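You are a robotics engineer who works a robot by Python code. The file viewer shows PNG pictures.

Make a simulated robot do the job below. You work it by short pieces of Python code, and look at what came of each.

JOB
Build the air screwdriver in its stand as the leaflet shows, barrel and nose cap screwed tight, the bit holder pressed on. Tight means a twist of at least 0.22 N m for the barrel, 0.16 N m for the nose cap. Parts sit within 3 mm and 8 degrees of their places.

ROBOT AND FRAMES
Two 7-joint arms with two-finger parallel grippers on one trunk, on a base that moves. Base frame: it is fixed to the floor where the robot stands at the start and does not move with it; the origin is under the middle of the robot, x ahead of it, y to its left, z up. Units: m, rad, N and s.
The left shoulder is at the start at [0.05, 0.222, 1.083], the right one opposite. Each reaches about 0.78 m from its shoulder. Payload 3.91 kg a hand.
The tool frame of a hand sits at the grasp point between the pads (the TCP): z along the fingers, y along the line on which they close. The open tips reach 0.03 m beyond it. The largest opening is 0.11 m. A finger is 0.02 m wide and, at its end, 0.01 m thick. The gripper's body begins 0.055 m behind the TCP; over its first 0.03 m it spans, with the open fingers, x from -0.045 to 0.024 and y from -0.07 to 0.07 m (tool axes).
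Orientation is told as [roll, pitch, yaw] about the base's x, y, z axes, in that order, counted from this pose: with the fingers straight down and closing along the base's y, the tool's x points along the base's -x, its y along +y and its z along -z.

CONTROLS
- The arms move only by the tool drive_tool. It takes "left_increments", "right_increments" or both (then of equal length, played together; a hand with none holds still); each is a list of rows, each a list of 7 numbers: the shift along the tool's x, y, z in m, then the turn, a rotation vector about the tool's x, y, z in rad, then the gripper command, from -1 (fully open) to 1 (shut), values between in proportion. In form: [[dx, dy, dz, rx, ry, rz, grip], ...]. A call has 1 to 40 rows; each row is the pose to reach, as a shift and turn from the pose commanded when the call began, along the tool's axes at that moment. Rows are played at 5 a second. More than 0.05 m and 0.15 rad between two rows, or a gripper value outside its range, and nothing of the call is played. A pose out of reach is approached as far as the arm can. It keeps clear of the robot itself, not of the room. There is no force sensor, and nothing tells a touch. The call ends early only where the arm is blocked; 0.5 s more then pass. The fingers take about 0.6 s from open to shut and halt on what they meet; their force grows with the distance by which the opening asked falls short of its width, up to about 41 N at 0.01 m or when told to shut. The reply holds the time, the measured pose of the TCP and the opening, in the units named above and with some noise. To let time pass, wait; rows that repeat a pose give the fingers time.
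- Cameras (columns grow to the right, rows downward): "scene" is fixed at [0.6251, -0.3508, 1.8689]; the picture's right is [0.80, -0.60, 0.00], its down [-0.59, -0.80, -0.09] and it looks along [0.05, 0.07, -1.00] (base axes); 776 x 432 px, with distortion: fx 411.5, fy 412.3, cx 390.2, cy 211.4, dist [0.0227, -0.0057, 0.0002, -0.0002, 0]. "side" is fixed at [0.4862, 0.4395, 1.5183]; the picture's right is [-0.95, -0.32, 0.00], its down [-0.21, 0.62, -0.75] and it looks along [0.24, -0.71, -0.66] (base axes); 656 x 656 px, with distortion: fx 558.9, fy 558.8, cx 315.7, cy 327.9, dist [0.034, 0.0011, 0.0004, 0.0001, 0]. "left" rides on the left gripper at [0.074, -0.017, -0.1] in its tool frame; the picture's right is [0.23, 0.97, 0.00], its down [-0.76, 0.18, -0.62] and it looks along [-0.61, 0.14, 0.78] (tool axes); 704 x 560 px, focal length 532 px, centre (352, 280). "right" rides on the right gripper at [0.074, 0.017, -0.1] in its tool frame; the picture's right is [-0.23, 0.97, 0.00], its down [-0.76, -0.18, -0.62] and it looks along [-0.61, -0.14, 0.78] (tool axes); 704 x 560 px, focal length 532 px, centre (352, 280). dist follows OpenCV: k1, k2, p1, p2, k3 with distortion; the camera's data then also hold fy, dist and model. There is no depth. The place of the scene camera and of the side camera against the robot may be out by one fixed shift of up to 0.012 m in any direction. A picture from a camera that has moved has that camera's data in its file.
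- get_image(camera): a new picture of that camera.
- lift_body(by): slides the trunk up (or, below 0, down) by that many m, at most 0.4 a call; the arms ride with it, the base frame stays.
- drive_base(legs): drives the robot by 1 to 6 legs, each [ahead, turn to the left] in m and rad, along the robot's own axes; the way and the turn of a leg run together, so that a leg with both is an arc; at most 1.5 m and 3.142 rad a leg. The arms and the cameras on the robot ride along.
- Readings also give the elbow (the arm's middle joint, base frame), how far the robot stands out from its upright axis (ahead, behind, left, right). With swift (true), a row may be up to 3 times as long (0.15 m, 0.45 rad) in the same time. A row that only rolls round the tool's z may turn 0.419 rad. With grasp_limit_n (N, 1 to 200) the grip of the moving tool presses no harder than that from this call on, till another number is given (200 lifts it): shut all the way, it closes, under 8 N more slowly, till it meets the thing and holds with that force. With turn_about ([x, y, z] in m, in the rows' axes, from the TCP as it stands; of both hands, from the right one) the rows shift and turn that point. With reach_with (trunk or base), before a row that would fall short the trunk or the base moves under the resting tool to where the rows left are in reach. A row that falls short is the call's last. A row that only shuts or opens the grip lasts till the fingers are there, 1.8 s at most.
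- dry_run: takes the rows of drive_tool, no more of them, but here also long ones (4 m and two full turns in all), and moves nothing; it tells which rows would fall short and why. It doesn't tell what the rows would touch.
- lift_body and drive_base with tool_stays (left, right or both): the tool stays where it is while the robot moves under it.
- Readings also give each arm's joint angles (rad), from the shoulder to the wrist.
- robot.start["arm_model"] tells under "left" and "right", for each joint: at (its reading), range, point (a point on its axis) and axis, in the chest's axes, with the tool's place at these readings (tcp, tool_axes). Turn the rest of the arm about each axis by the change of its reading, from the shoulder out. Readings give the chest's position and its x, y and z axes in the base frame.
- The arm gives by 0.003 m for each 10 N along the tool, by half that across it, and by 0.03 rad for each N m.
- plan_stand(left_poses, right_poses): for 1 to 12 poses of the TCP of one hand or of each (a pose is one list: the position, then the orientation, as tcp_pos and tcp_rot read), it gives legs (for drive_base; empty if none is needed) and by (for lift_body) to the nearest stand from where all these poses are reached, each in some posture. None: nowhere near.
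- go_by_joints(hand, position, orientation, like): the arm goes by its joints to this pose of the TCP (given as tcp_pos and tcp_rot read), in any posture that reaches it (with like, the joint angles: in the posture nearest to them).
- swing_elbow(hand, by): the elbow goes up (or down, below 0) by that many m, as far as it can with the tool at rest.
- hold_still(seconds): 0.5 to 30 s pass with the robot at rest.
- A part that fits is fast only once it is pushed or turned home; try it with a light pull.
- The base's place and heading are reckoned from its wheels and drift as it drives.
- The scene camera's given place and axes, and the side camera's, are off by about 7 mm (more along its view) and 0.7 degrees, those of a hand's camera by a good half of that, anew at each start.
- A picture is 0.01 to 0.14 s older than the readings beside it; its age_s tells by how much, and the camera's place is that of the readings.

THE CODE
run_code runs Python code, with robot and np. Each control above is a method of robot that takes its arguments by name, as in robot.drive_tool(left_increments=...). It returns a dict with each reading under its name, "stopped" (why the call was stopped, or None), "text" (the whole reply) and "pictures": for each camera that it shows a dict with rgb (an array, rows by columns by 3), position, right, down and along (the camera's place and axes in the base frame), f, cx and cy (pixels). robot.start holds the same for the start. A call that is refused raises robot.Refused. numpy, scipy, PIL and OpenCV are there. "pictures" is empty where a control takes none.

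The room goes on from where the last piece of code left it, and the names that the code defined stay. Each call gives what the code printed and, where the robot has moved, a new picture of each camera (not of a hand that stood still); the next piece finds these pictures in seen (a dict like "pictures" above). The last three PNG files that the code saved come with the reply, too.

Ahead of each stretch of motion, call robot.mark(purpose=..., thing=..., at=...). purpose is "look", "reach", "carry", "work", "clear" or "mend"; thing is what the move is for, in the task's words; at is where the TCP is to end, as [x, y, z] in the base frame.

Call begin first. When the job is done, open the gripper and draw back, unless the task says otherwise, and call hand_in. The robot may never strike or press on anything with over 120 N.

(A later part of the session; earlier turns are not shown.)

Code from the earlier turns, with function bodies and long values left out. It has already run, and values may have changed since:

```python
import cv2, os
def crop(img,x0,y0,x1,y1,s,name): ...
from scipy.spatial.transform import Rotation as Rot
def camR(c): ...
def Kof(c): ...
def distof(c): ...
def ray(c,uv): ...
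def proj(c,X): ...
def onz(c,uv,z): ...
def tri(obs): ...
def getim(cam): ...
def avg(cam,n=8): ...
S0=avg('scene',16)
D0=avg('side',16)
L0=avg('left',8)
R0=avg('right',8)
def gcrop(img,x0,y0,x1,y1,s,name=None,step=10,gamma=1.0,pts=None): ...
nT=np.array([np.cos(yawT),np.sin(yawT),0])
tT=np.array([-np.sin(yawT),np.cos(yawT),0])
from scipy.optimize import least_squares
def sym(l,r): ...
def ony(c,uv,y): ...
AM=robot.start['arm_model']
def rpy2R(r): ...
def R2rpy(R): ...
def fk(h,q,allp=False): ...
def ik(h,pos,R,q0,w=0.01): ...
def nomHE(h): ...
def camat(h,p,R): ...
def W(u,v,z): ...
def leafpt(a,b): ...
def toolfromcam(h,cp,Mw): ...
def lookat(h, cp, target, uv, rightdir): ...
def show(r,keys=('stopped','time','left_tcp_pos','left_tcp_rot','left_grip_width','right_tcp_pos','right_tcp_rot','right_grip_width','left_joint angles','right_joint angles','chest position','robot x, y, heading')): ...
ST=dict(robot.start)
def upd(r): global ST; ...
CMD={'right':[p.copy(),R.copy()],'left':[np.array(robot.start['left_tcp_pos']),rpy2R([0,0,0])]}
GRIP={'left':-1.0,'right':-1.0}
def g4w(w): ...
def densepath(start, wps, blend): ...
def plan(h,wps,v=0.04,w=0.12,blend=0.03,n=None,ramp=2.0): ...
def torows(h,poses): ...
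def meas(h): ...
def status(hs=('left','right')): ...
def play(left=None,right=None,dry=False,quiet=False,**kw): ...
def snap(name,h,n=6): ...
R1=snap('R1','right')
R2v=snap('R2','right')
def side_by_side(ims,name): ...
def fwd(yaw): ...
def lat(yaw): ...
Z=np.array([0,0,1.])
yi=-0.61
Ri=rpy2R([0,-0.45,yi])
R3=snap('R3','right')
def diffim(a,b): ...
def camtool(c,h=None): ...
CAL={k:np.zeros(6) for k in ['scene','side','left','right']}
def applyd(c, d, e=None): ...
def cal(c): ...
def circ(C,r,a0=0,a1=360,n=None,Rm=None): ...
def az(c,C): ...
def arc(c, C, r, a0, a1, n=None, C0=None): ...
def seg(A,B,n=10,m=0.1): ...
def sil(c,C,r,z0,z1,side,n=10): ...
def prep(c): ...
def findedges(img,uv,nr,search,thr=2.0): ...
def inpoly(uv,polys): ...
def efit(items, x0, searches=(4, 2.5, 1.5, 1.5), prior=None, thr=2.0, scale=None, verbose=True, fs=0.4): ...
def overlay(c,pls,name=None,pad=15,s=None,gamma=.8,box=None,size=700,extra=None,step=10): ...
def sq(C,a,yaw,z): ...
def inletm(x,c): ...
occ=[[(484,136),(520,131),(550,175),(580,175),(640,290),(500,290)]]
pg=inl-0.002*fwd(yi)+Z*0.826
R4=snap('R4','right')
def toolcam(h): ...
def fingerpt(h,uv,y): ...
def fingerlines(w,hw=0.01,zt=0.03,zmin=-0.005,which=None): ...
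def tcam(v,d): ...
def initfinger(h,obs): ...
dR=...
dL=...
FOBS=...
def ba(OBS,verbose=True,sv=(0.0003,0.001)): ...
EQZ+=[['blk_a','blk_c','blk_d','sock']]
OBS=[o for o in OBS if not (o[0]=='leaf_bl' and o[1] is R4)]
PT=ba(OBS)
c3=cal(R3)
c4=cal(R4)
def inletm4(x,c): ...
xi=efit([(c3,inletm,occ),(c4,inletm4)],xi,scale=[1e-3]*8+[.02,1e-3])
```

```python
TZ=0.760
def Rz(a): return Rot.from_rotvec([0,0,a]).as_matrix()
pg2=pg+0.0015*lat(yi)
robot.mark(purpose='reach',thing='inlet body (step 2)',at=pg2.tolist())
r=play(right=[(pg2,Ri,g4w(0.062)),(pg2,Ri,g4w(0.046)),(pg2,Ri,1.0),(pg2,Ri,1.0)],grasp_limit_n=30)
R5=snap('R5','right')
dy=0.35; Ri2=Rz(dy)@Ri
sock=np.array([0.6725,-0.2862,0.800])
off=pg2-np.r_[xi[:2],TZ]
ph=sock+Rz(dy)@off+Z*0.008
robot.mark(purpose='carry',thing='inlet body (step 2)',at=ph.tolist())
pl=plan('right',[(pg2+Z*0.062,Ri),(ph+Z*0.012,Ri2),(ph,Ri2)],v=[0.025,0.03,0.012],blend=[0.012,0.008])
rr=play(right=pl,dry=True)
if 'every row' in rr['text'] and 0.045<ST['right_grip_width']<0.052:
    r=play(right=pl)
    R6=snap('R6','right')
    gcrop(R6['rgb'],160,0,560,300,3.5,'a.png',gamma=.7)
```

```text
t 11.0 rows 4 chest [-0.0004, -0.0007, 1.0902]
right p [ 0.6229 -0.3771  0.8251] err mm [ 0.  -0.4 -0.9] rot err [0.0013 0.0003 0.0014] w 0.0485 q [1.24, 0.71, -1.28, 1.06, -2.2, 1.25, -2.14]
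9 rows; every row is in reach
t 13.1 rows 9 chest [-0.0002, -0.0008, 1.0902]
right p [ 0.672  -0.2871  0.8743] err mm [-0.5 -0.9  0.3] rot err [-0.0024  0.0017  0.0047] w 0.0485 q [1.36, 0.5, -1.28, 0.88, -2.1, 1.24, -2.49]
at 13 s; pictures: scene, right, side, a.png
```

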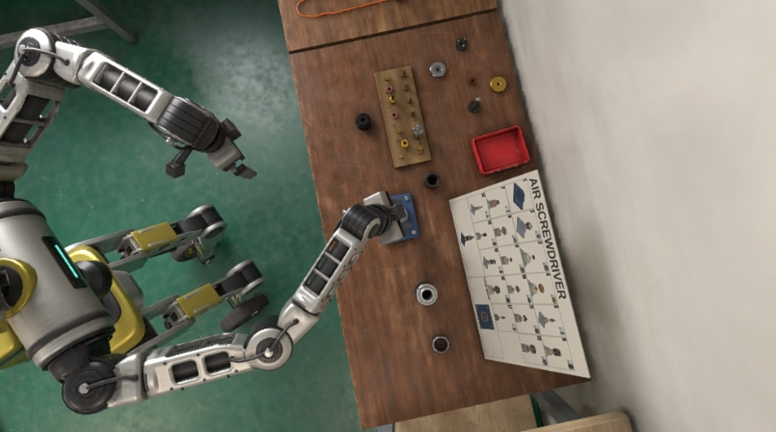

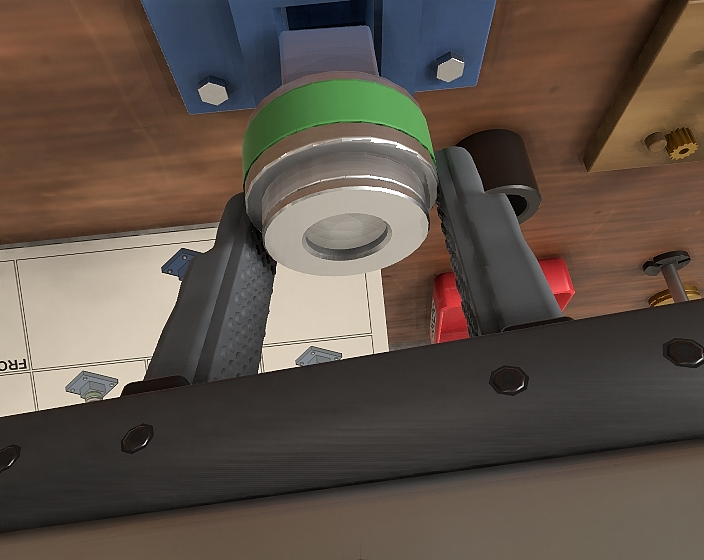

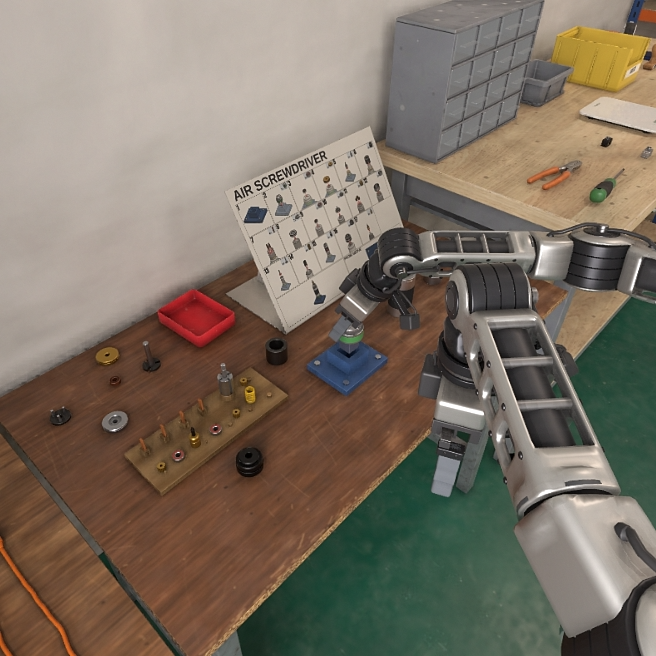

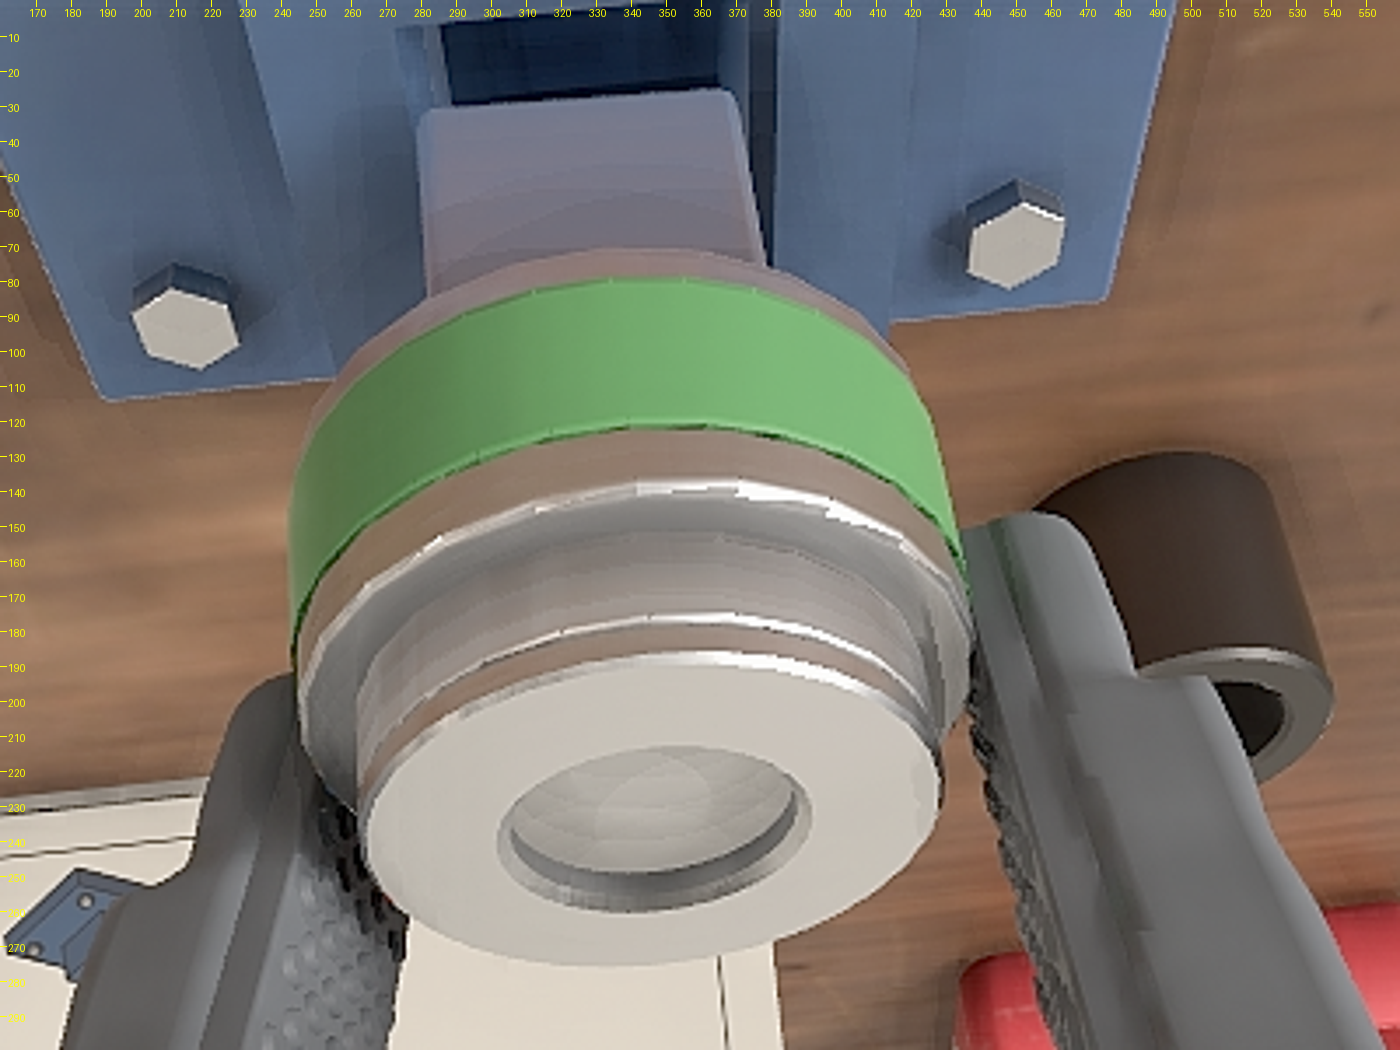

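```python
OBS+=[('bolt_c',R6,(212.3,93.2),.4),('bolt_b',R6,(449.7,69.5),.4),('sc_c',R6,(189.5,114),.7),('gear3',R6,(684.5,151),1.)]
PT=ba(OBS)
for k in ['bolt_a','bolt_b','bolt_c','bolt_d','sock','gear3']: p=PT[k]; print(k,p.round(4),round(p@nT,4),round(p@tT,4))
c6=cal(R6);c4=cal(R4);c3=cal(R3);c0=cal(R0)
def standm(x,c):
    X,Y,yaw,zp,zb,a_u,a_v,ab,ah=x; C=np.array([X,Y,0]); f,l=fwd(yaw),lat(yaw)
    P=lambda u,v,z: C+u*f+v*l+Z*z
    if c['name']=='R6':
        return [seg(P(a_u,-a_v,zp),P(0.01,-a_v,zp)),seg(P(a_u,a_v,zp),P(0.01,a_v,zp)),seg(P(a_u,-a_v,zp),P(a_u,-0.036,zp)),seg(P(a_u,a_v,zp),P(a_u,0.036,zp)),
                seg(P(-.014,-ab,zb),P(0.008,-ab,zb)),seg(P(-.012,ah,zb),P(0.012,ah,zb)),seg(P(-ah+.002,-.012,zb),P(-ah+.002,0.006,zb))][:6]
    if c['name']=='R4':
        return [seg(P(a_u,-a_v,zp),P(0.0,-a_v,zp),10,.2),seg(P(a_u,-a_v+.008,zp),P(a_u,-0.018,zp)),seg(P(ab,-ab,zb),P(-0.008,-ab,zb)),seg(P(ab,-ab,zb),P(ab,-0.012,zb)),seg(P(ab,-ab,zb),P(ab,-ab,zp))]
    if c['name']=='R3':
        return [seg(P(a_u,-a_v,zp),P(0.0,-a_v,zp)),seg(P(a_u,-a_v,zp),P(a_u,-0.018,zp))]
    if c['name']=='R0':
        return [seg(P(-a_u,-a_v,zp),P(0.02,-a_v,zp)),seg(P(-a_u,-a_v,zp),P(-a_u,a_v,zp)),seg(P(-a_u,a_v,zp),P(-.02,a_v,zp)),seg(P(-ab,-ab,zb),P(-ab,ab,zb))]
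for c,n in [(c6,'R6'),(c4,'R4'),(c3,'R3'),(c0,'R0')]: c['name']=n
xs=efit([(c,standm) for c in (c6,c4,c3,c0)],[.6725,-.2862,-.431,.772,.800,.05,.06,.027,.0155],scale=[1e-3,1e-3,.02]+[1e-3]*6,thr=1.0,searches=(4,2.5,2,1.5))
def heldin(x,c):
    X,Y,z0,yaw,tx,ty=x; Rm=Rot.from_rotvec([tx,ty,0]).as_matrix(); B=np.array([X,Y,z0]); b=az(c,B)
    s=sq((0,0),.0128,yaw,0.0005); T=lambda q: q@Rm.T+B
    return [T(circ([0,0,.0596],.0206)),T(circ([0,0,.0446],.025,b-75,b+75)),T(circ([0,0,.0311],.025,b-75,b+75)),T(seg(s[0],s[1])),T(seg(s[1],s[1]+Z*.015,6))]
xh=efit([(c6,heldin)],[.6725,-.2862,.809,-.431,0,0],scale=[1e-3]*3+[.02]*3)
overlay(c6,standm(xs,c6)+heldin(xh,c6),'a.png',size=1100)
```

```text
scene [-6.2  3.6  0.4  1.7 -7.8  1. ]
side [  1.9   5.1 -10.1  -4.2  -7.8  -1.4]
left [ 0.7 -2.5  6.1 -4.2  2.9 -0.5]
right [ 0.7  0.7 -6.2 -3.7 -1.   4. ]
rms 0.4617066633746856 view shifts [[0.1, 0.0, 0.1, 0.1, -0.8, 0.2], [0.0, -0.2, 0.1, -0.3, -0.4, -0.4], [0.0, 0.1, 0.0, 0.2, -0.2, 0.3], [-0.0, -0.0, -0.1, 0.5, 0.4, -0.2], [0.1, 0.0, 0.2, -0.1, -0.3, 0.2], [-0.2, 0.0, -0.3, 0.3, 0.9, -0.2]]
bolt_a [ 0.6604 -0.2295  0.7746] 0.6957 0.0699
bolt_b [ 0.7269 -0.259   0.7746] 0.7684 0.0711
bolt_c [ 0.688  -0.3438  0.7746] 0.7688 -0.0222
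bolt_d [ 0.6218 -0.3135  0.7746] 0.696 -0.0225
sock [ 0.6739 -0.2862  0.7992] 0.7317 0.0242
gear3 [ 0.8384 -0.1711  0.7774] 0.8325 0.1978
n [59, 50, 18, 38] of [60, 50, 20, 40] med 0.19 x [0.6747, -0.2864, -0.4316, 0.77, 0.7989, 0.0506, 0.0606, 0.0272, 0.0137] sd mm [0.16, 0.08, 1.1, 0.16, 0.1, 0.09, 0.07, 0.05, 0.07]
n [95] of [109] med 0.34 x [0.6747, -0.2886, 0.8078, -0.5402, -0.0299, -0.0159] sd mm [0.2, 0.17, 0.1, 18.81, 2.83, 2.48]
at 13 s; pictures: a.png
```

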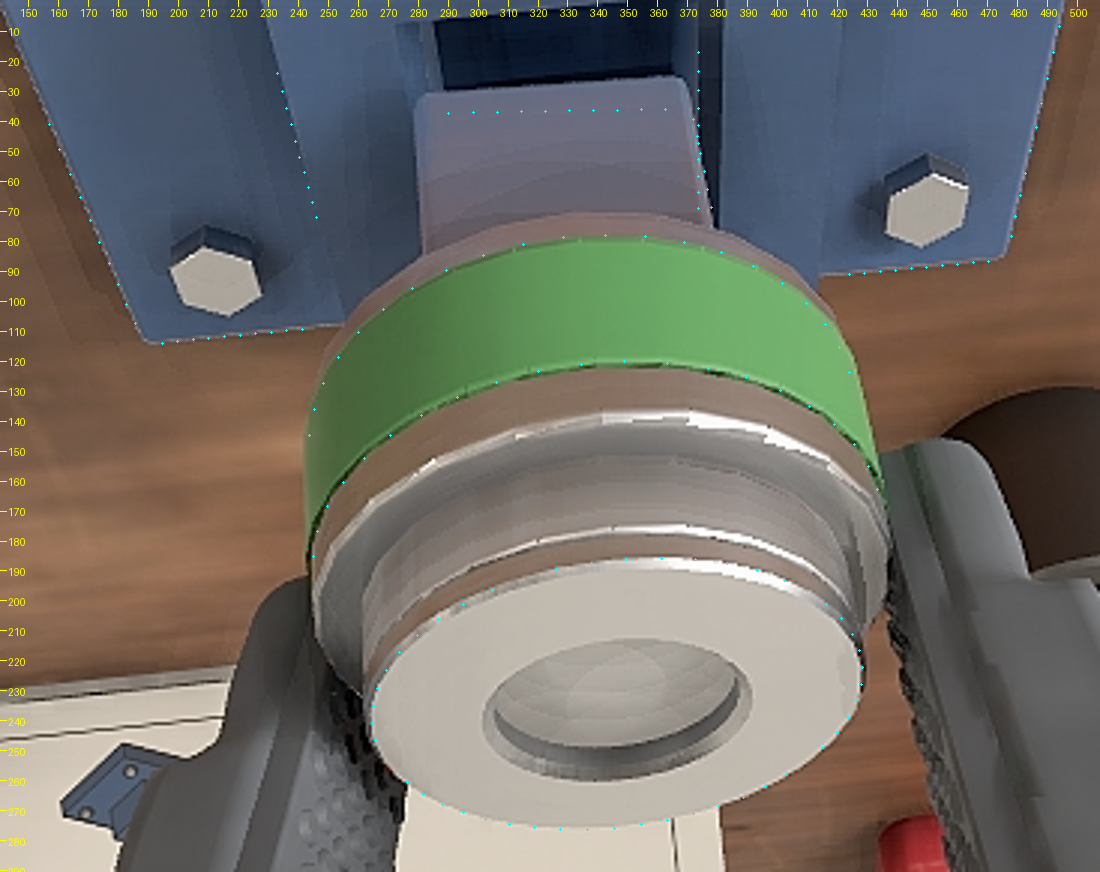

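```python
xi=efit([(c3,inletm,occ),(c4,inletm4)],[0.6237,-0.3775,0.8190,0.0206,0.8042,0.791,0.025,0.0128,-0.7811,0.7585],scale=[1e-3]*8+[.02,1e-3],searches=(6,4,2,1.5))
def heldin(x,c):
    X,Y,z0,yaw,tx,ty=x; Rm=Rot.from_rotvec([tx,ty,0]).as_matrix(); B=np.array([X,Y,z0]); b=az(c,B)
    s=sq((0,0),xi[7],yaw,0.0); T=lambda q: q@Rm.T+B
    return [T(circ([0,0,xi[2]-xi[9]],xi[3])),T(circ([0,0,xi[4]-xi[9]],xi[6],b-75,b+75)),T(circ([0,0,xi[5]-xi[9]],xi[6],b-75,b+75)),T(seg(s[0],s[1],20)),T(seg(s[1],s[1]+Z*.015,6))]
xh=efit([(c6,heldin)],[.6735,-.2872,.807,-.431,0,0],scale=[1e-3]*3+[.02]*3,searches=(6,4,2,1.5),prior=lambda x:x[4:]*300)
side_by_side([overlay(c4,inletm4(xi,c4),size=700),overlay(c6,heldin(xh,c6),size=700)],'a.png')
print((xs[:2]-xh[:2])*1000)
```

```text
n [99, 112] of [121, 113] med 0.25 x [0.6234, -0.377, 0.8197, 0.0211, 0.8049, 0.792, 0.0253, 0.0128, -0.7897, 0.7589] sd mm [0.09, 0.07, 0.08, 0.03, 0.11, 0.12, 0.06, 0.05, 3.81, 0.16]
n [119] of [119] med 0.22 x [0.6733, -0.2872, 0.8066, -0.4622, -0.0071, 0.0018] sd mm [0.07, 0.07, 0.06, 5.39, 1.23, 0.84]
[1.49006394 0.86247677]
at 13 s; pictures: a.png
```

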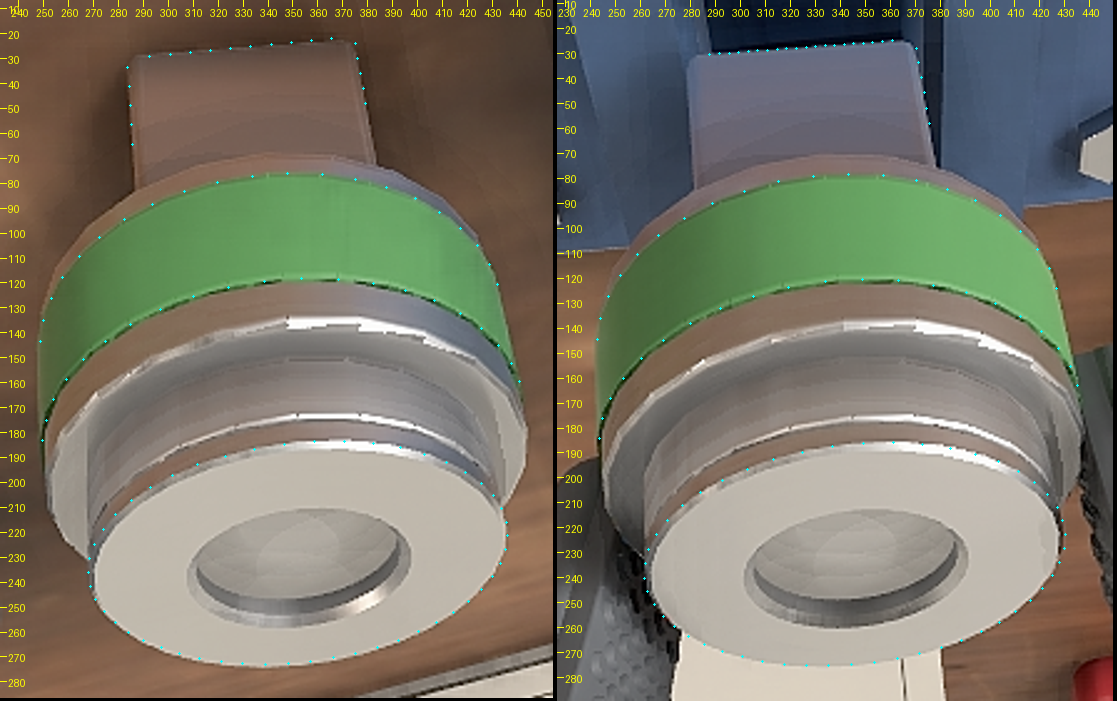

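```python
d=np.r_[xs[:2]-xh[:2],0]
Ri3=Rz(0.025)@Ri2
p1=CMD['right'][0]+d-Z*0.003; p2=p1-Z*0.034
robot.mark(purpose='carry',thing='inlet body (step 2)',at=p2.tolist())
r=play(right=plan('right',[(p1,Ri3),(p2,Ri3)],v=[0.002,0.006],blend=0.001,ramp=1.5))
R7=snap('R7','right'); c7=cal(R7)
x0=xh.copy(); x0[:2]=xs[:2]; x0[2]-=0.037; x0[3]+=.025
x7=efit([(c7,lambda x,c:heldin(np.r_[x[:3],x0[3],x[3:]],c)[:3])],np.r_[x0[:3],0,0],scale=[1e-3]*3+[.02]*2,prior=lambda x:x[3:]*300)
gcrop(R7['rgb'],160,0,560,300,3,'a.png',gamma=.7)
```

```text
t 15.1 rows 9 chest [-0.0012, 0.0, 1.0909]
right p [ 0.673  -0.285   0.8403] err mm [-1.   0.3  3.3] rot err [-0.0004  0.0022  0.0026] w 0.0485 q [1.31, 0.48, -1.29, 0.83, -2.1, 1.16, -2.52]
n [38] of [93] med 0.69 x [0.6751, -0.2862, 0.7697, 0.0014, -0.0007] sd mm [0.18, 0.15, 0.17, 1.91, 1.5]
at 15 s; pictures: scene, right, side, a.png
```

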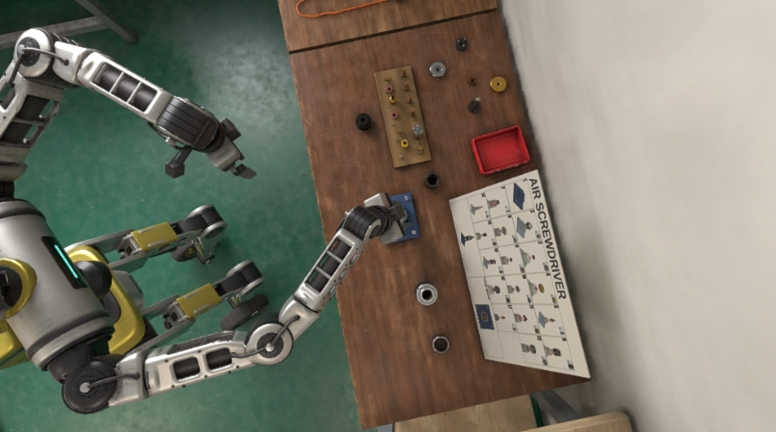

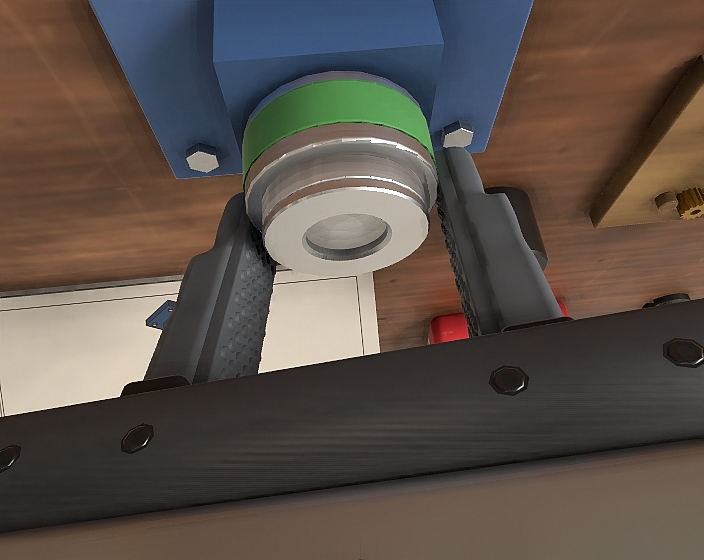

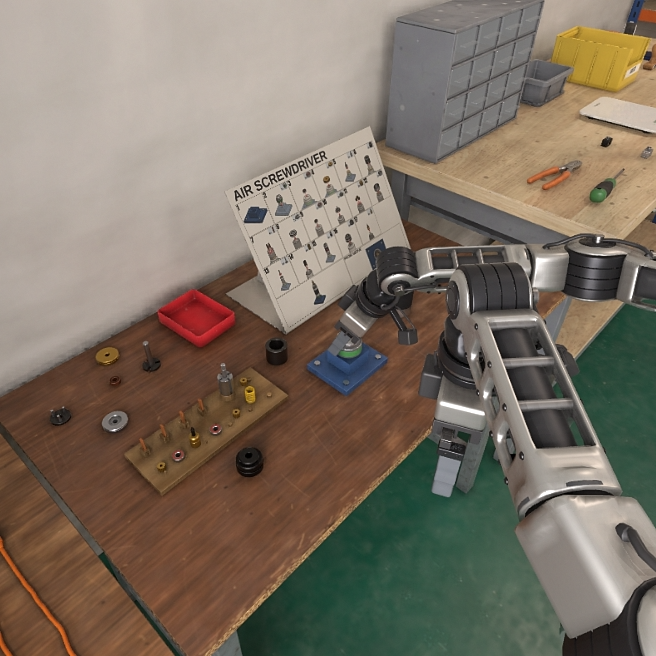

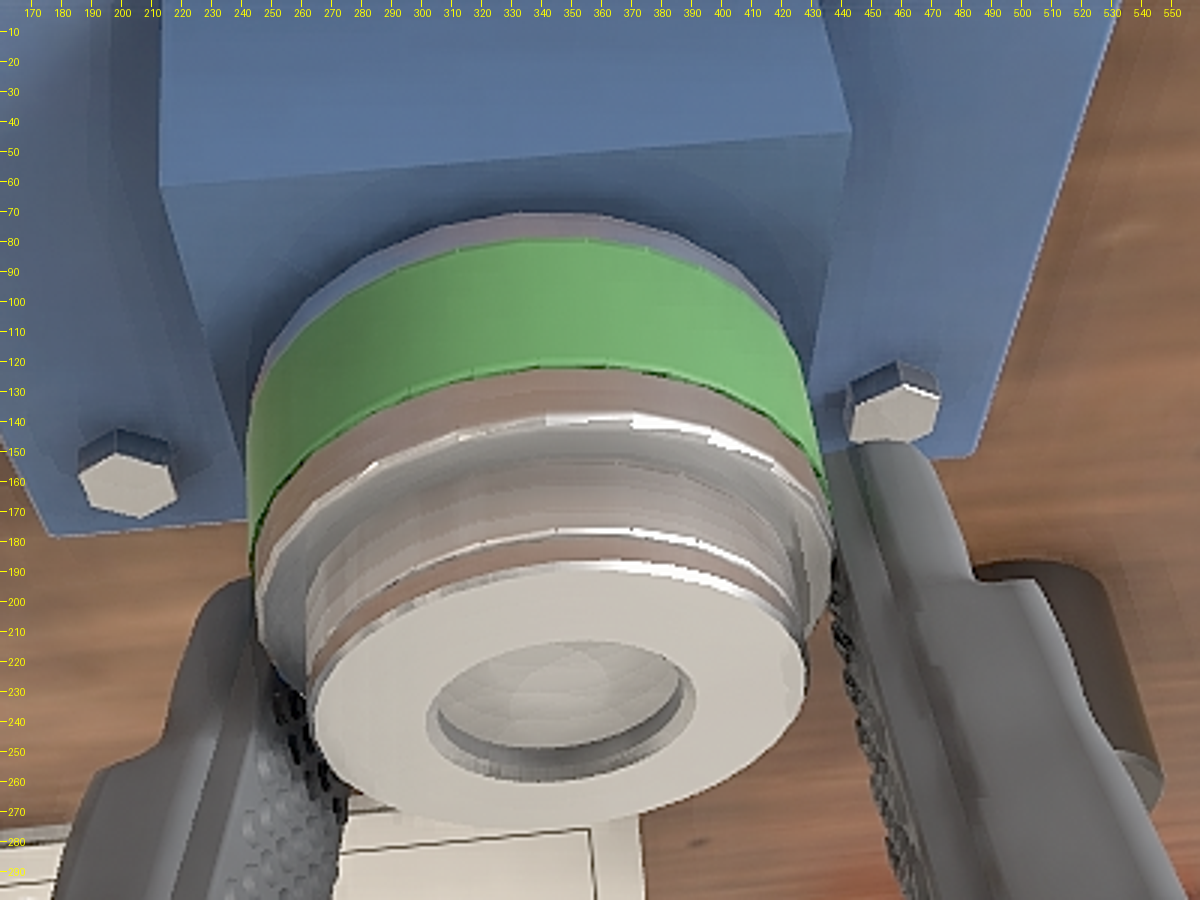

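```python
print(camtool(R7)[0]-CMD['right'][0], camtool(R6)[0]-R6['cmd'][0])
OBS+=[('bolt_c',R7,(201.8,161.3),.4),('bolt_b',R7,(457.5,138),.5),('sc_c',R7,(175.7,178.7),.7),('blk_d',R7,(212.7,61.7),.5),('blk_a',R7,(443,43.5),.5)]
PT=ba(OBS)
for k in ['bolt_a','bolt_b','bolt_c','bolt_d','sock','blk_a','blk_d','blk_c']: p=PT[k]; print(k,p.round(4),round(p@nT,4),round(p@tT,4))
c7=cal(R7)
x7=efit([(c7,lambda x,c:heldin(np.r_[x[:3],x0[3],x[3:]],c)[:3])],[.6747,-.2862,.7725,0,0],scale=[1e-3]*3+[.02]*2,prior=lambda x:x[3:]*300,searches=(8,5,3,1.5))
zs=efit([(c7,lambda x,c:[arc(c,[x7[0],x7[1],x[0]],0.025,-60,60)])],[x7[2]+.0305])
D2=avg('side',8)
side_by_side([overlay(c7,heldin(np.r_[x7[:3],x0[3],x7[3:]],c7)[:3]+[arc(c7,[x7[0],x7[1],zs[0]],0.025,-60,60)],size=700),gcrop(D2['rgb'],320,325,380,385,11,gamma=.7)],'a.png')
```

```text
[5.04303160e-05 1.36247375e-03 3.90000015e-03] [ 0.00192446 -0.00084109  0.00080249]
scene [-6.3  2.9  1.   1.5 -8.7  0.7]
side [  2.    5.6 -10.3  -4.4  -7.7  -2. ]
left [ 0.5 -2.4  6.1 -3.6  4.7 -0.3]
right [ 0.2  1.1 -6.2 -1.7  1.9  3.7]
rms 0.5048782604430525 view shifts [[0.1, 0.1, 0.1, 0.2, -0.9, 0.4], [0.0, -0.2, 0.1, -0.4, -0.3, -0.4], [0.0, 0.1, 0.0, 0.3, -0.1, 0.4], [-0.1, -0.0, -0.1, 0.5, 0.4, -0.4], [0.1, 0.2, 0.1, 0.1, -0.2, 0.4], [-0.4, 0.3, -0.3, 0.6, 1.4, 0.2], [0.2, -0.6, 0.1, -0.4, -0.4, -0.6]]
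bolt_a [ 0.6598 -0.2283  0.7746] 0.6946 0.0707
bolt_b [ 0.7263 -0.2583  0.7746] 0.7675 0.0715
bolt_c [ 0.6877 -0.3433  0.7746] 0.7683 -0.0219
bolt_d [ 0.6213 -0.3123  0.7746] 0.695 -0.0216
sock [ 0.6734 -0.2853  0.7989] 0.7309 0.0248
blk_a [ 0.6609 -0.249   0.7989] 0.7043 0.0524
blk_d [ 0.638  -0.2987  0.7989] 0.7044 -0.0023
blk_c [ 0.6876 -0.3219  0.7989] 0.7592 -0.0024
n [92] of [93] med 0.22 x [0.6735, -0.2847, 0.7733, -0.0014, 0.0012] sd mm [0.1, 0.09, 0.06, 1.33, 1.13]
n [17] of [17] med 0.1 x [0.8035] sd mm [0.04]
at 15 s; pictures: a.png
```

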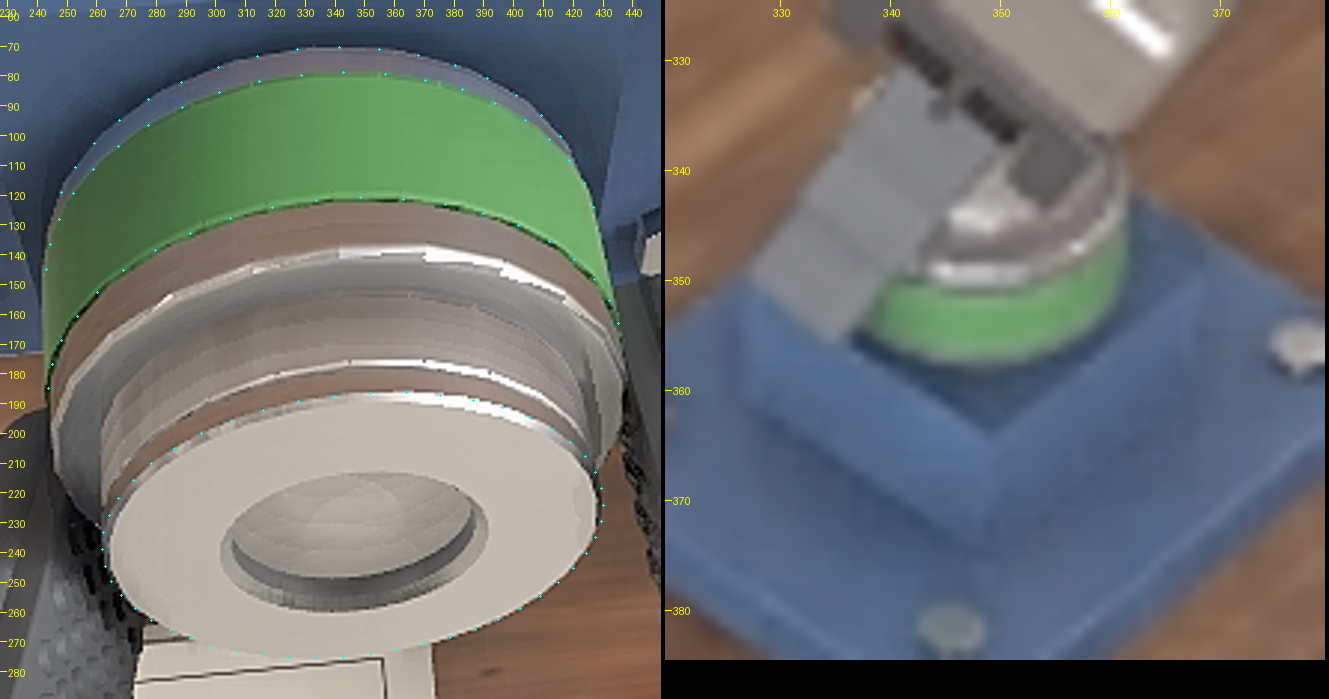

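```python
yawT=-0.4316
nT=fwd(yawT); tT=lat(yawT)
AX=np.array([0.6736,-0.2852,0])
print(AX@nT,AX@tT)
u0,v0=0.43,0.095
def inrobot(p,R,u0=u0,v0=v0,zc=1.09):
    return Rz(-yawT)@(p-W(u0,v0,zc)),Rz(-yawT)@R
rng=np.random.default_rng(0)
def allik(h,p,R,n=30):
    lo,hi=np.array(AM[h]['range']).T; out=[]
    for i in range(n):
        q,e=ik(h,p,R,lo+(hi-lo)*rng.uniform(.15,.85,7),w=0.003)
        if e<1e-3 and np.linalg.norm(fk(h,q)[1]-R)<0.02: out.append(q)
    return out
for azd in [90,75,60]:
    a=np.radians(azd)+yawT
    tgt=AX+Z*0.865; cp=tgt-0.25*fwd(a)+Z*0.11
    p,R=lookat('right',cp,tgt,(350,170),lat(a))
    pr,Rr=inrobot(p,R); print(azd,'tcp uvz',round(p@nT,3),round(p@tT,3),round(p[2],3),R2rpy(Rr).round(2))
    sol=allik('right',pr,Rr,24); lo,hi=np.array(AM['right']['range']).T
    sol.sort(key=lambda q:-np.min(np.minimum(q-lo,hi-q)))
    for q in sol[:8]: print('   ',q.round(2),fk('right',q,True)[2][3].round(2))
```

```text
0.7311354385248731 0.022736986014893053
90 tcp uvz 0.731 -0.105 0.946 [-0.18 -0.67  1.87]
    [ 0.25  0.98  0.02  2.32  1.8  -1.65 -0.89] [ 0.11 -0.47 -0.15]
    [ 0.25  1.09 -0.03  2.32  1.84 -1.55 -0.91] [ 0.1  -0.49 -0.13]
    [ 0.84  1.48 -0.8   2.32  2.05 -1.15 -1.07] [ 0.09 -0.52 -0.02]
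    [ 0.34  1.32 -0.23  2.32  1.95 -1.31 -1.  ] [ 0.09 -0.51 -0.07]
    [ 1.77  1.5  -1.76  2.32 -1.04  1.09  2.03] [ 0.09 -0.52  0.  ]
    [ 1.56  1.5  -1.55  2.32 -1.05  1.1   2.04] [ 0.09 -0.52  0.  ]
    [-0.45  1.73  0.4   2.32 -0.94  0.97  1.94] [ 0.09 -0.51  0.04]
    [-0.36  1.79  0.28  2.32 -0.9   0.93  1.9 ] [ 0.09 -0.51  0.06]
75 tcp uvz 0.698 -0.101 0.946 [-0.18 -0.67  1.6 ]
60 tcp uvz 0.667 -0.088 0.946 [-0.18 -0.67  1.34]
at 15 s; pictures: none, as the robot has not moved
```

```python
qn=np.array([1.4,1.3,-1.4,2.0,-1.6,1.3,-2.3]); lo,hi=np.array(AM['right']['range']).T
res=[]
for azd in [90,80,70]:
  for dist in [0.24,0.28]:
    for roll in [-120,-90,-60,-30,30,60,90,120]:
        a=np.radians(azd)+yawT
        tgt=AX+Z*0.865; cp=tgt-dist*fwd(a)+Z*0.11; d=(tgt-cp)/np.linalg.norm(tgt-cp)
        p,R=lookat('right',cp,tgt,(350,170),Rot.from_rotvec(d*np.radians(roll)).apply(lat(a)))
        pr,Rr=inrobot(p,R); q,e=ik('right',pr,Rr,qn,w=0.02)
        if e<1e-3 and np.linalg.norm(fk('right',q)[1]-Rr)<0.03:
            print(azd,dist,roll,'tcp',round(p@nT,3),round(p@tT,3),round(p[2],3),'zaxis',Rr[:,2].round(2),q.round(2),'margin',np.min(np.minimum(q-lo,hi-q)).round(2),fk('right',q,True)[2][3].round(2))
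```

```text
90 0.24 -120 tcp 0.712 -0.11 0.913 zaxis [ 0.39  0.9  -0.17] [ 1.3   1.78 -1.99  2.35  0.07  0.57 -1.6 ] margin 0.17 [ 0.   -0.52  0.  ]
90 0.24 90 tcp 0.753 -0.105 0.924 zaxis [-0.45  0.81 -0.37] [ 0.47  0.96 -0.43  1.8  -0.86  1.71 -2.98] margin 0.02 [ 0.15 -0.46 -0.15]
90 0.24 120 tcp 0.751 -0.11 0.914 zaxis [-0.39  0.91 -0.16] [ 0.94  1.24 -1.29  1.76 -0.39  1.42 -2.98] margin 0.02 [ 0.15 -0.5  -0.06]
90 0.28 -120 tcp 0.712 -0.147 0.919 zaxis [ 0.39  0.91 -0.12] [ 1.3   1.85 -1.97  2.25  0.07  0.76 -1.56] margin 0.27 [-0.01 -0.51  0.01]
90 0.28 90 tcp 0.753 -0.142 0.93 zaxis [-0.45  0.83 -0.32] [ 0.36  0.89 -0.2   1.73 -0.87  1.88 -2.98] margin 0.02 [ 0.14 -0.45 -0.17]
90 0.28 120 tcp 0.751 -0.146 0.92 zaxis [-0.39  0.91 -0.11] [ 0.69  1.25 -0.98  1.67 -0.39  1.57 -2.98] margin 0.02 [ 0.13 -0.5  -0.08]
80 0.24 -120 tcp 0.689 -0.105 0.913 zaxis [ 0.54  0.82 -0.17] [ 1.65  2.02 -2.39  2.49 -0.13  0.41 -1.51] margin 0.02 [-0.06 -0.5  -0.02]
80 0.24 90 tcp 0.731 -0.107 0.924 zaxis [-0.3   0.88 -0.37] [ 0.22  1.12 -0.28  1.98 -0.82  1.48 -2.98] margin 0.02 [ 0.1  -0.49 -0.13]
80 0.24 120 tcp 0.727 -0.111 0.914 zaxis [-0.23  0.96 -0.16] [ 0.51  1.38 -0.9   1.94 -0.38  1.24 -2.98] margin 0.02 [ 0.1  -0.51 -0.06]
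80 0.28 -120 tcp 0.683 -0.141 0.919 zaxis [ 0.55  0.83 -0.12] [ 1.52  2.08 -2.25  2.41 -0.04  0.62 -1.55] margin 0.11 [-0.08 -0.49 -0.01]
80 0.28 90 tcp 0.724 -0.144 0.93 zaxis [-0.3   0.9  -0.32] [ 0.04  1.01  0.01  1.92 -0.83  1.67 -2.98] margin 0.02 [ 0.08 -0.48 -0.16]
80 0.28 120 tcp 0.721 -0.147 0.92 zaxis [-0.23  0.97 -0.11] [ 0.01  1.35 -0.35  1.87 -0.39  1.4  -2.98] margin 0.02 [ 0.07 -0.51 -0.07]
70 0.24 60 tcp 0.707 -0.099 0.934 zaxis [-0.12  0.81 -0.57] [ 0.03  0.81  0.19  2.27 -1.21  1.69 -2.98] margin 0.02 [ 0.08 -0.44 -0.2 ]
70 0.24 90 tcp 0.708 -0.105 0.924 zaxis [-0.15  0.92 -0.37] [-0.15  0.94  0.16  2.15 -0.98  1.48 -2.79] margin 0.21 [ 0.04 -0.46 -0.17]
70 0.28 60 tcp 0.694 -0.135 0.941 zaxis [-0.11  0.84 -0.53] [ 0.01  0.6   0.44  2.23 -1.18  1.98 -2.98] margin 0.02 [ 0.07 -0.4  -0.24]
at 15 s; pictures: none, as the robot has not moved
```

```python
from scipy.optimize import minimize
HANDPTS=np.array([[sx*.01,sy*.066,.03] for sx in(-1,1) for sy in(-1,1)]+[[x,sy*.07,z] for x in(-.045,.024) for sy in(-1,1) for z in(-.055,-.085)]+[[.074+dx,.017+dy,-.1+dz] for dx,dy,dz in[(.03,0,0),(0,0,.02),(0.02,.025,0),(0.02,-.025,0)]])
def evalobs(q,u0=u0,v0=v0):
    p,R=fk('right',q); p=Rz(yawT)@p+W(u0,v0,1.09); R=Rz(yawT)@R
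    c=camat('right',p,R); pts=p+HANDPTS@R.T
    uv=proj(c,[AX+Z*0.825,AX+Z*0.93]); d=AX+Z*0.865-c['position']
    return p,R,c,pts,uv,d
def cost(q):
    p,R,c,pts,uv,d=evalobs(q); pen=lambda x:np.sum(np.maximum(x,0)**2)
    azm=np.arctan2(d@tT,d@nT); el=np.arctan2(-d[2],np.hypot(d[0],d[1]))
    return (np.linalg.norm(d)*10+ (azm-1.5)**2*1.5+ 3*pen(el-0.6)+1e4*pen(0.915-pts[:,2])+1e4*pen(0.135-np.linalg.norm(pts[:,:2]-AX[:2],axis=1))+1e4*pen(pts@nT-0.87)
      +1e-3*(pen(230-uv[:,0])+pen(uv[:,0]-490)+pen(40-uv[:,1])+pen(uv[:,1]-310))+100*(pen(lo+.2-q)+pen(q-hi+.2))+0.15*np.sum((q-qn)**2))
best=[]
for i in range(8):
    s=minimize(cost,np.clip(qn+rng.normal(0,.25,7),lo+.2,hi-.2),method='BFGS',options=dict(maxiter=150)); best.append((s.fun,s.x))
best.sort(key=lambda t:t[0])
for f_,q in best[:4]:
    p,R,c,pts,uv,d=evalobs(q)
    print(round(f_,2),q.round(2),'tcp',round(p@nT,3),round(p@tT,3),round(p[2],3),R2rpy(Rz(-yawT)@R).round(2),'uv',uv.round().tolist(),'dist',np.linalg.norm(d).round(3),'az',np.degrees(np.arctan2(d@tT,d@nT)).round(),'el',np.degrees(np.arctan2(-d[2],np.hypot(d[0],d[1]))).round(),'elbow',fk('right',q,True)[2][3].round(2))
```

```text
3.86 [ 0.98  1.36 -0.9   1.95 -0.59  1.81 -2.81] tcp 0.695 -0.163 0.995 [1.02 0.28 0.58] uv [[357.0, 311.0], [491.0, 310.0]] dist 0.354 az 82.0 el 37.0 elbow [ 0.12 -0.51 -0.03]
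3.96 [ 1.95  1.67 -1.81  2.31 -0.7   1.5  -2.8 ] tcp 0.651 -0.141 0.99 [0.82 0.08 0.38] uv [[360.0, 269.0], [491.0, 310.0]] dist 0.346 az 64.0 el 38.0 elbow [ 0.04 -0.52 -0.01]
3.96 [ 0.52  1.28 -0.32  2.07 -0.77  1.81 -2.8 ] tcp 0.688 -0.155 0.986 [0.88 0.11 0.58] uv [[355.0, 279.0], [491.0, 311.0]] dist 0.344 az 77.0 el 37.0 elbow [ 0.11 -0.51 -0.07]
4.19 [ 0.79  1.72 -1.02  2.24 -2.67  1.81 -1.46] tcp 0.743 -0.463 0.968 [-0.55 -1.06 -0.79] uv [[230.0, 313.0], [229.0, 160.0]] dist 0.374 az 88.0 el 12.0 elbow [ 0.04 -0.52  0.03]
at 15 s; pictures: none, as the robot has not moved
```

```python
p0,R_=CMD['right']
p1=p0+Z*0.003; p2=p1+Z*0.04-0.02*fwd(-0.235)
robot.mark(purpose='clear',thing='inlet body (step 2)',at=p2.tolist())
pl=[(p1,R_,g4w(0.06)),(p1,R_,g4w(0.075)),(p1,R_,g4w(0.08))]
sv=CMD['right'],GRIP['right']; CMD['right']=[p1,R_];GRIP['right']=g4w(.08)
pl+=plan('right',[(p2,R_,g4w(0.1))],v=0.02); CMD['right'],GRIP['right']=sv
r=play(right=pl)
R8=snap('R8','right'); c8=cal(R8)
x8=efit([(c8,lambda x,c:heldin(np.r_[x[:3],x0[3],x[3:]],c)[:3])],[.6735,-.2852,.7715,0,0],scale=[1e-3]*3+[.02]*2,prior=lambda x:x[3:]*300,searches=(10,6,3,1.5))
overlay(c8,heldin(np.r_[x8[:3],x0[3],x8[3:]],c8)[:3],'a.png',size=1000,pad=80)
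```

```text
t 17.3 rows 8 chest [-0.0007, -0.0002, 1.0908]
right p [ 0.6541 -0.2799  0.8801] err mm [-0.4  0.8  0.1] rot err [-0.0022 -0.0015  0.0021] w 0.1008 q [1.36, 0.57, -1.28, 1.05, -2.1, 1.28, -2.43]
n [92] of [93] med 0.22 x [0.6728, -0.2862, 0.7731, -0.0014, -0.0004] sd mm [0.13, 0.1, 0.11, 1.61, 1.13]
at 17 s; pictures: scene, right, side, a.png
```

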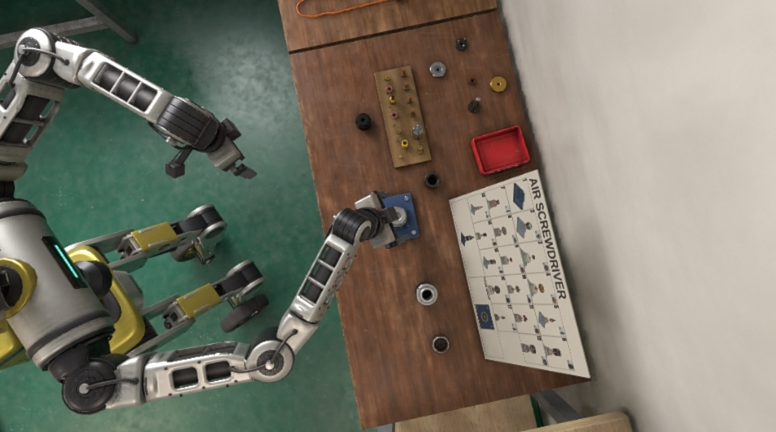

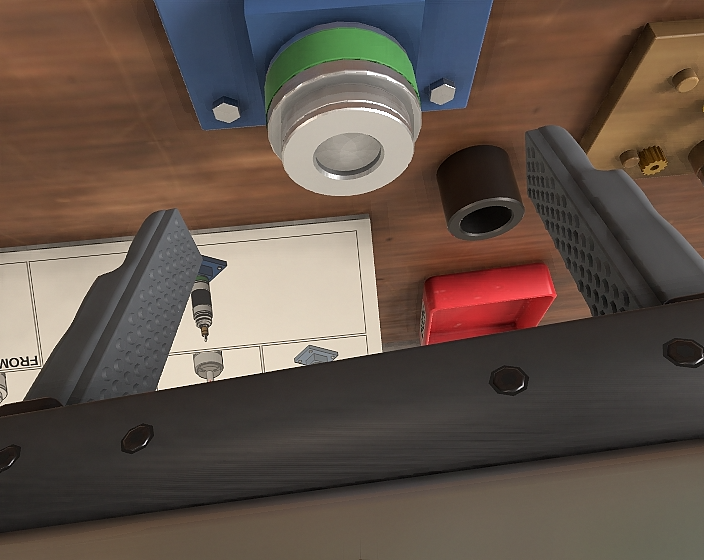

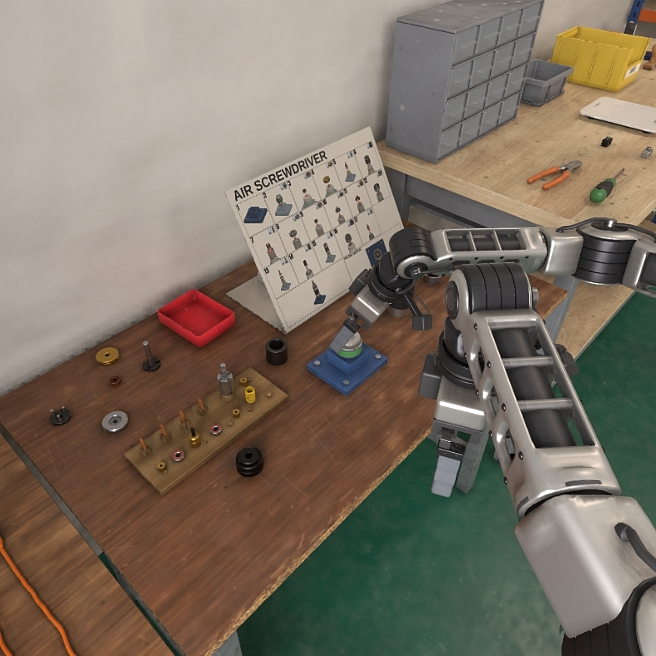

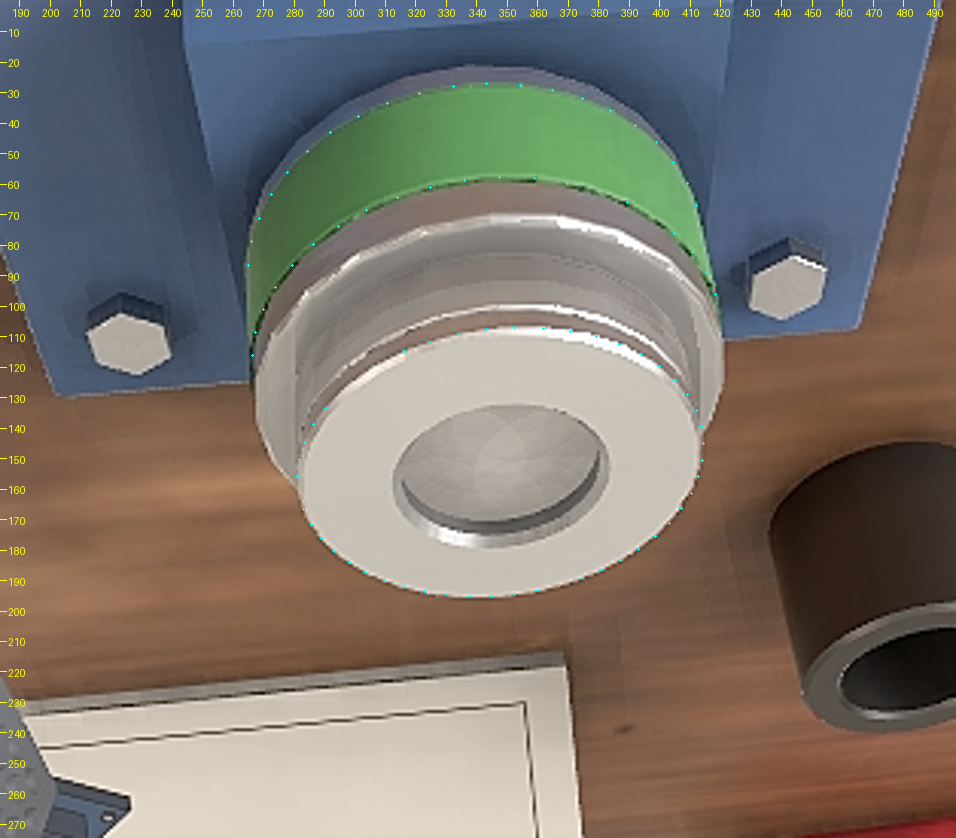

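```python
def rectleaf(c,a0,a1,b0,b1,ppm):
    tl,tr,bl=PT['leaf_tl'],PT['leaf_tr'],PT['leaf_bl']
    ex=(tr-tl)/np.linalg.norm(tr-tl); ey=bl-tl; ey-=ex*(ey@ex); ey/=np.linalg.norm(ey)
    A,B=np.meshgrid(np.arange(a0,a1,1/ppm),np.arange(b0,b1,1/ppm))
    X=tl+A.reshape(-1,1)*ex/1000+B.reshape(-1,1)*ey/1000
    uv=proj(c,X).reshape(A.shape+(2,)).astype(np.float32)
    return cv2.remap(c['rgb'],uv[...,0],uv[...,1],cv2.INTER_CUBIC)
a=rectleaf(cal(R1),140,280,55,112,10); gcrop(a,0,0,a.shape[1],a.shape[0],1,'a.png',step=50)
a=rectleaf(cal(R2v),140,280,55,112,10); gcrop(a,0,0,a.shape[1],a.shape[0],1,'b.png',step=50)
a=rectleaf(cal(R8),70,150,225,300,10); gcrop(a,0,0,a.shape[1],a.shape[0],1,'c.png',step=50)
```

```text
at 17 s; pictures: a.png, b.png, c.png
```

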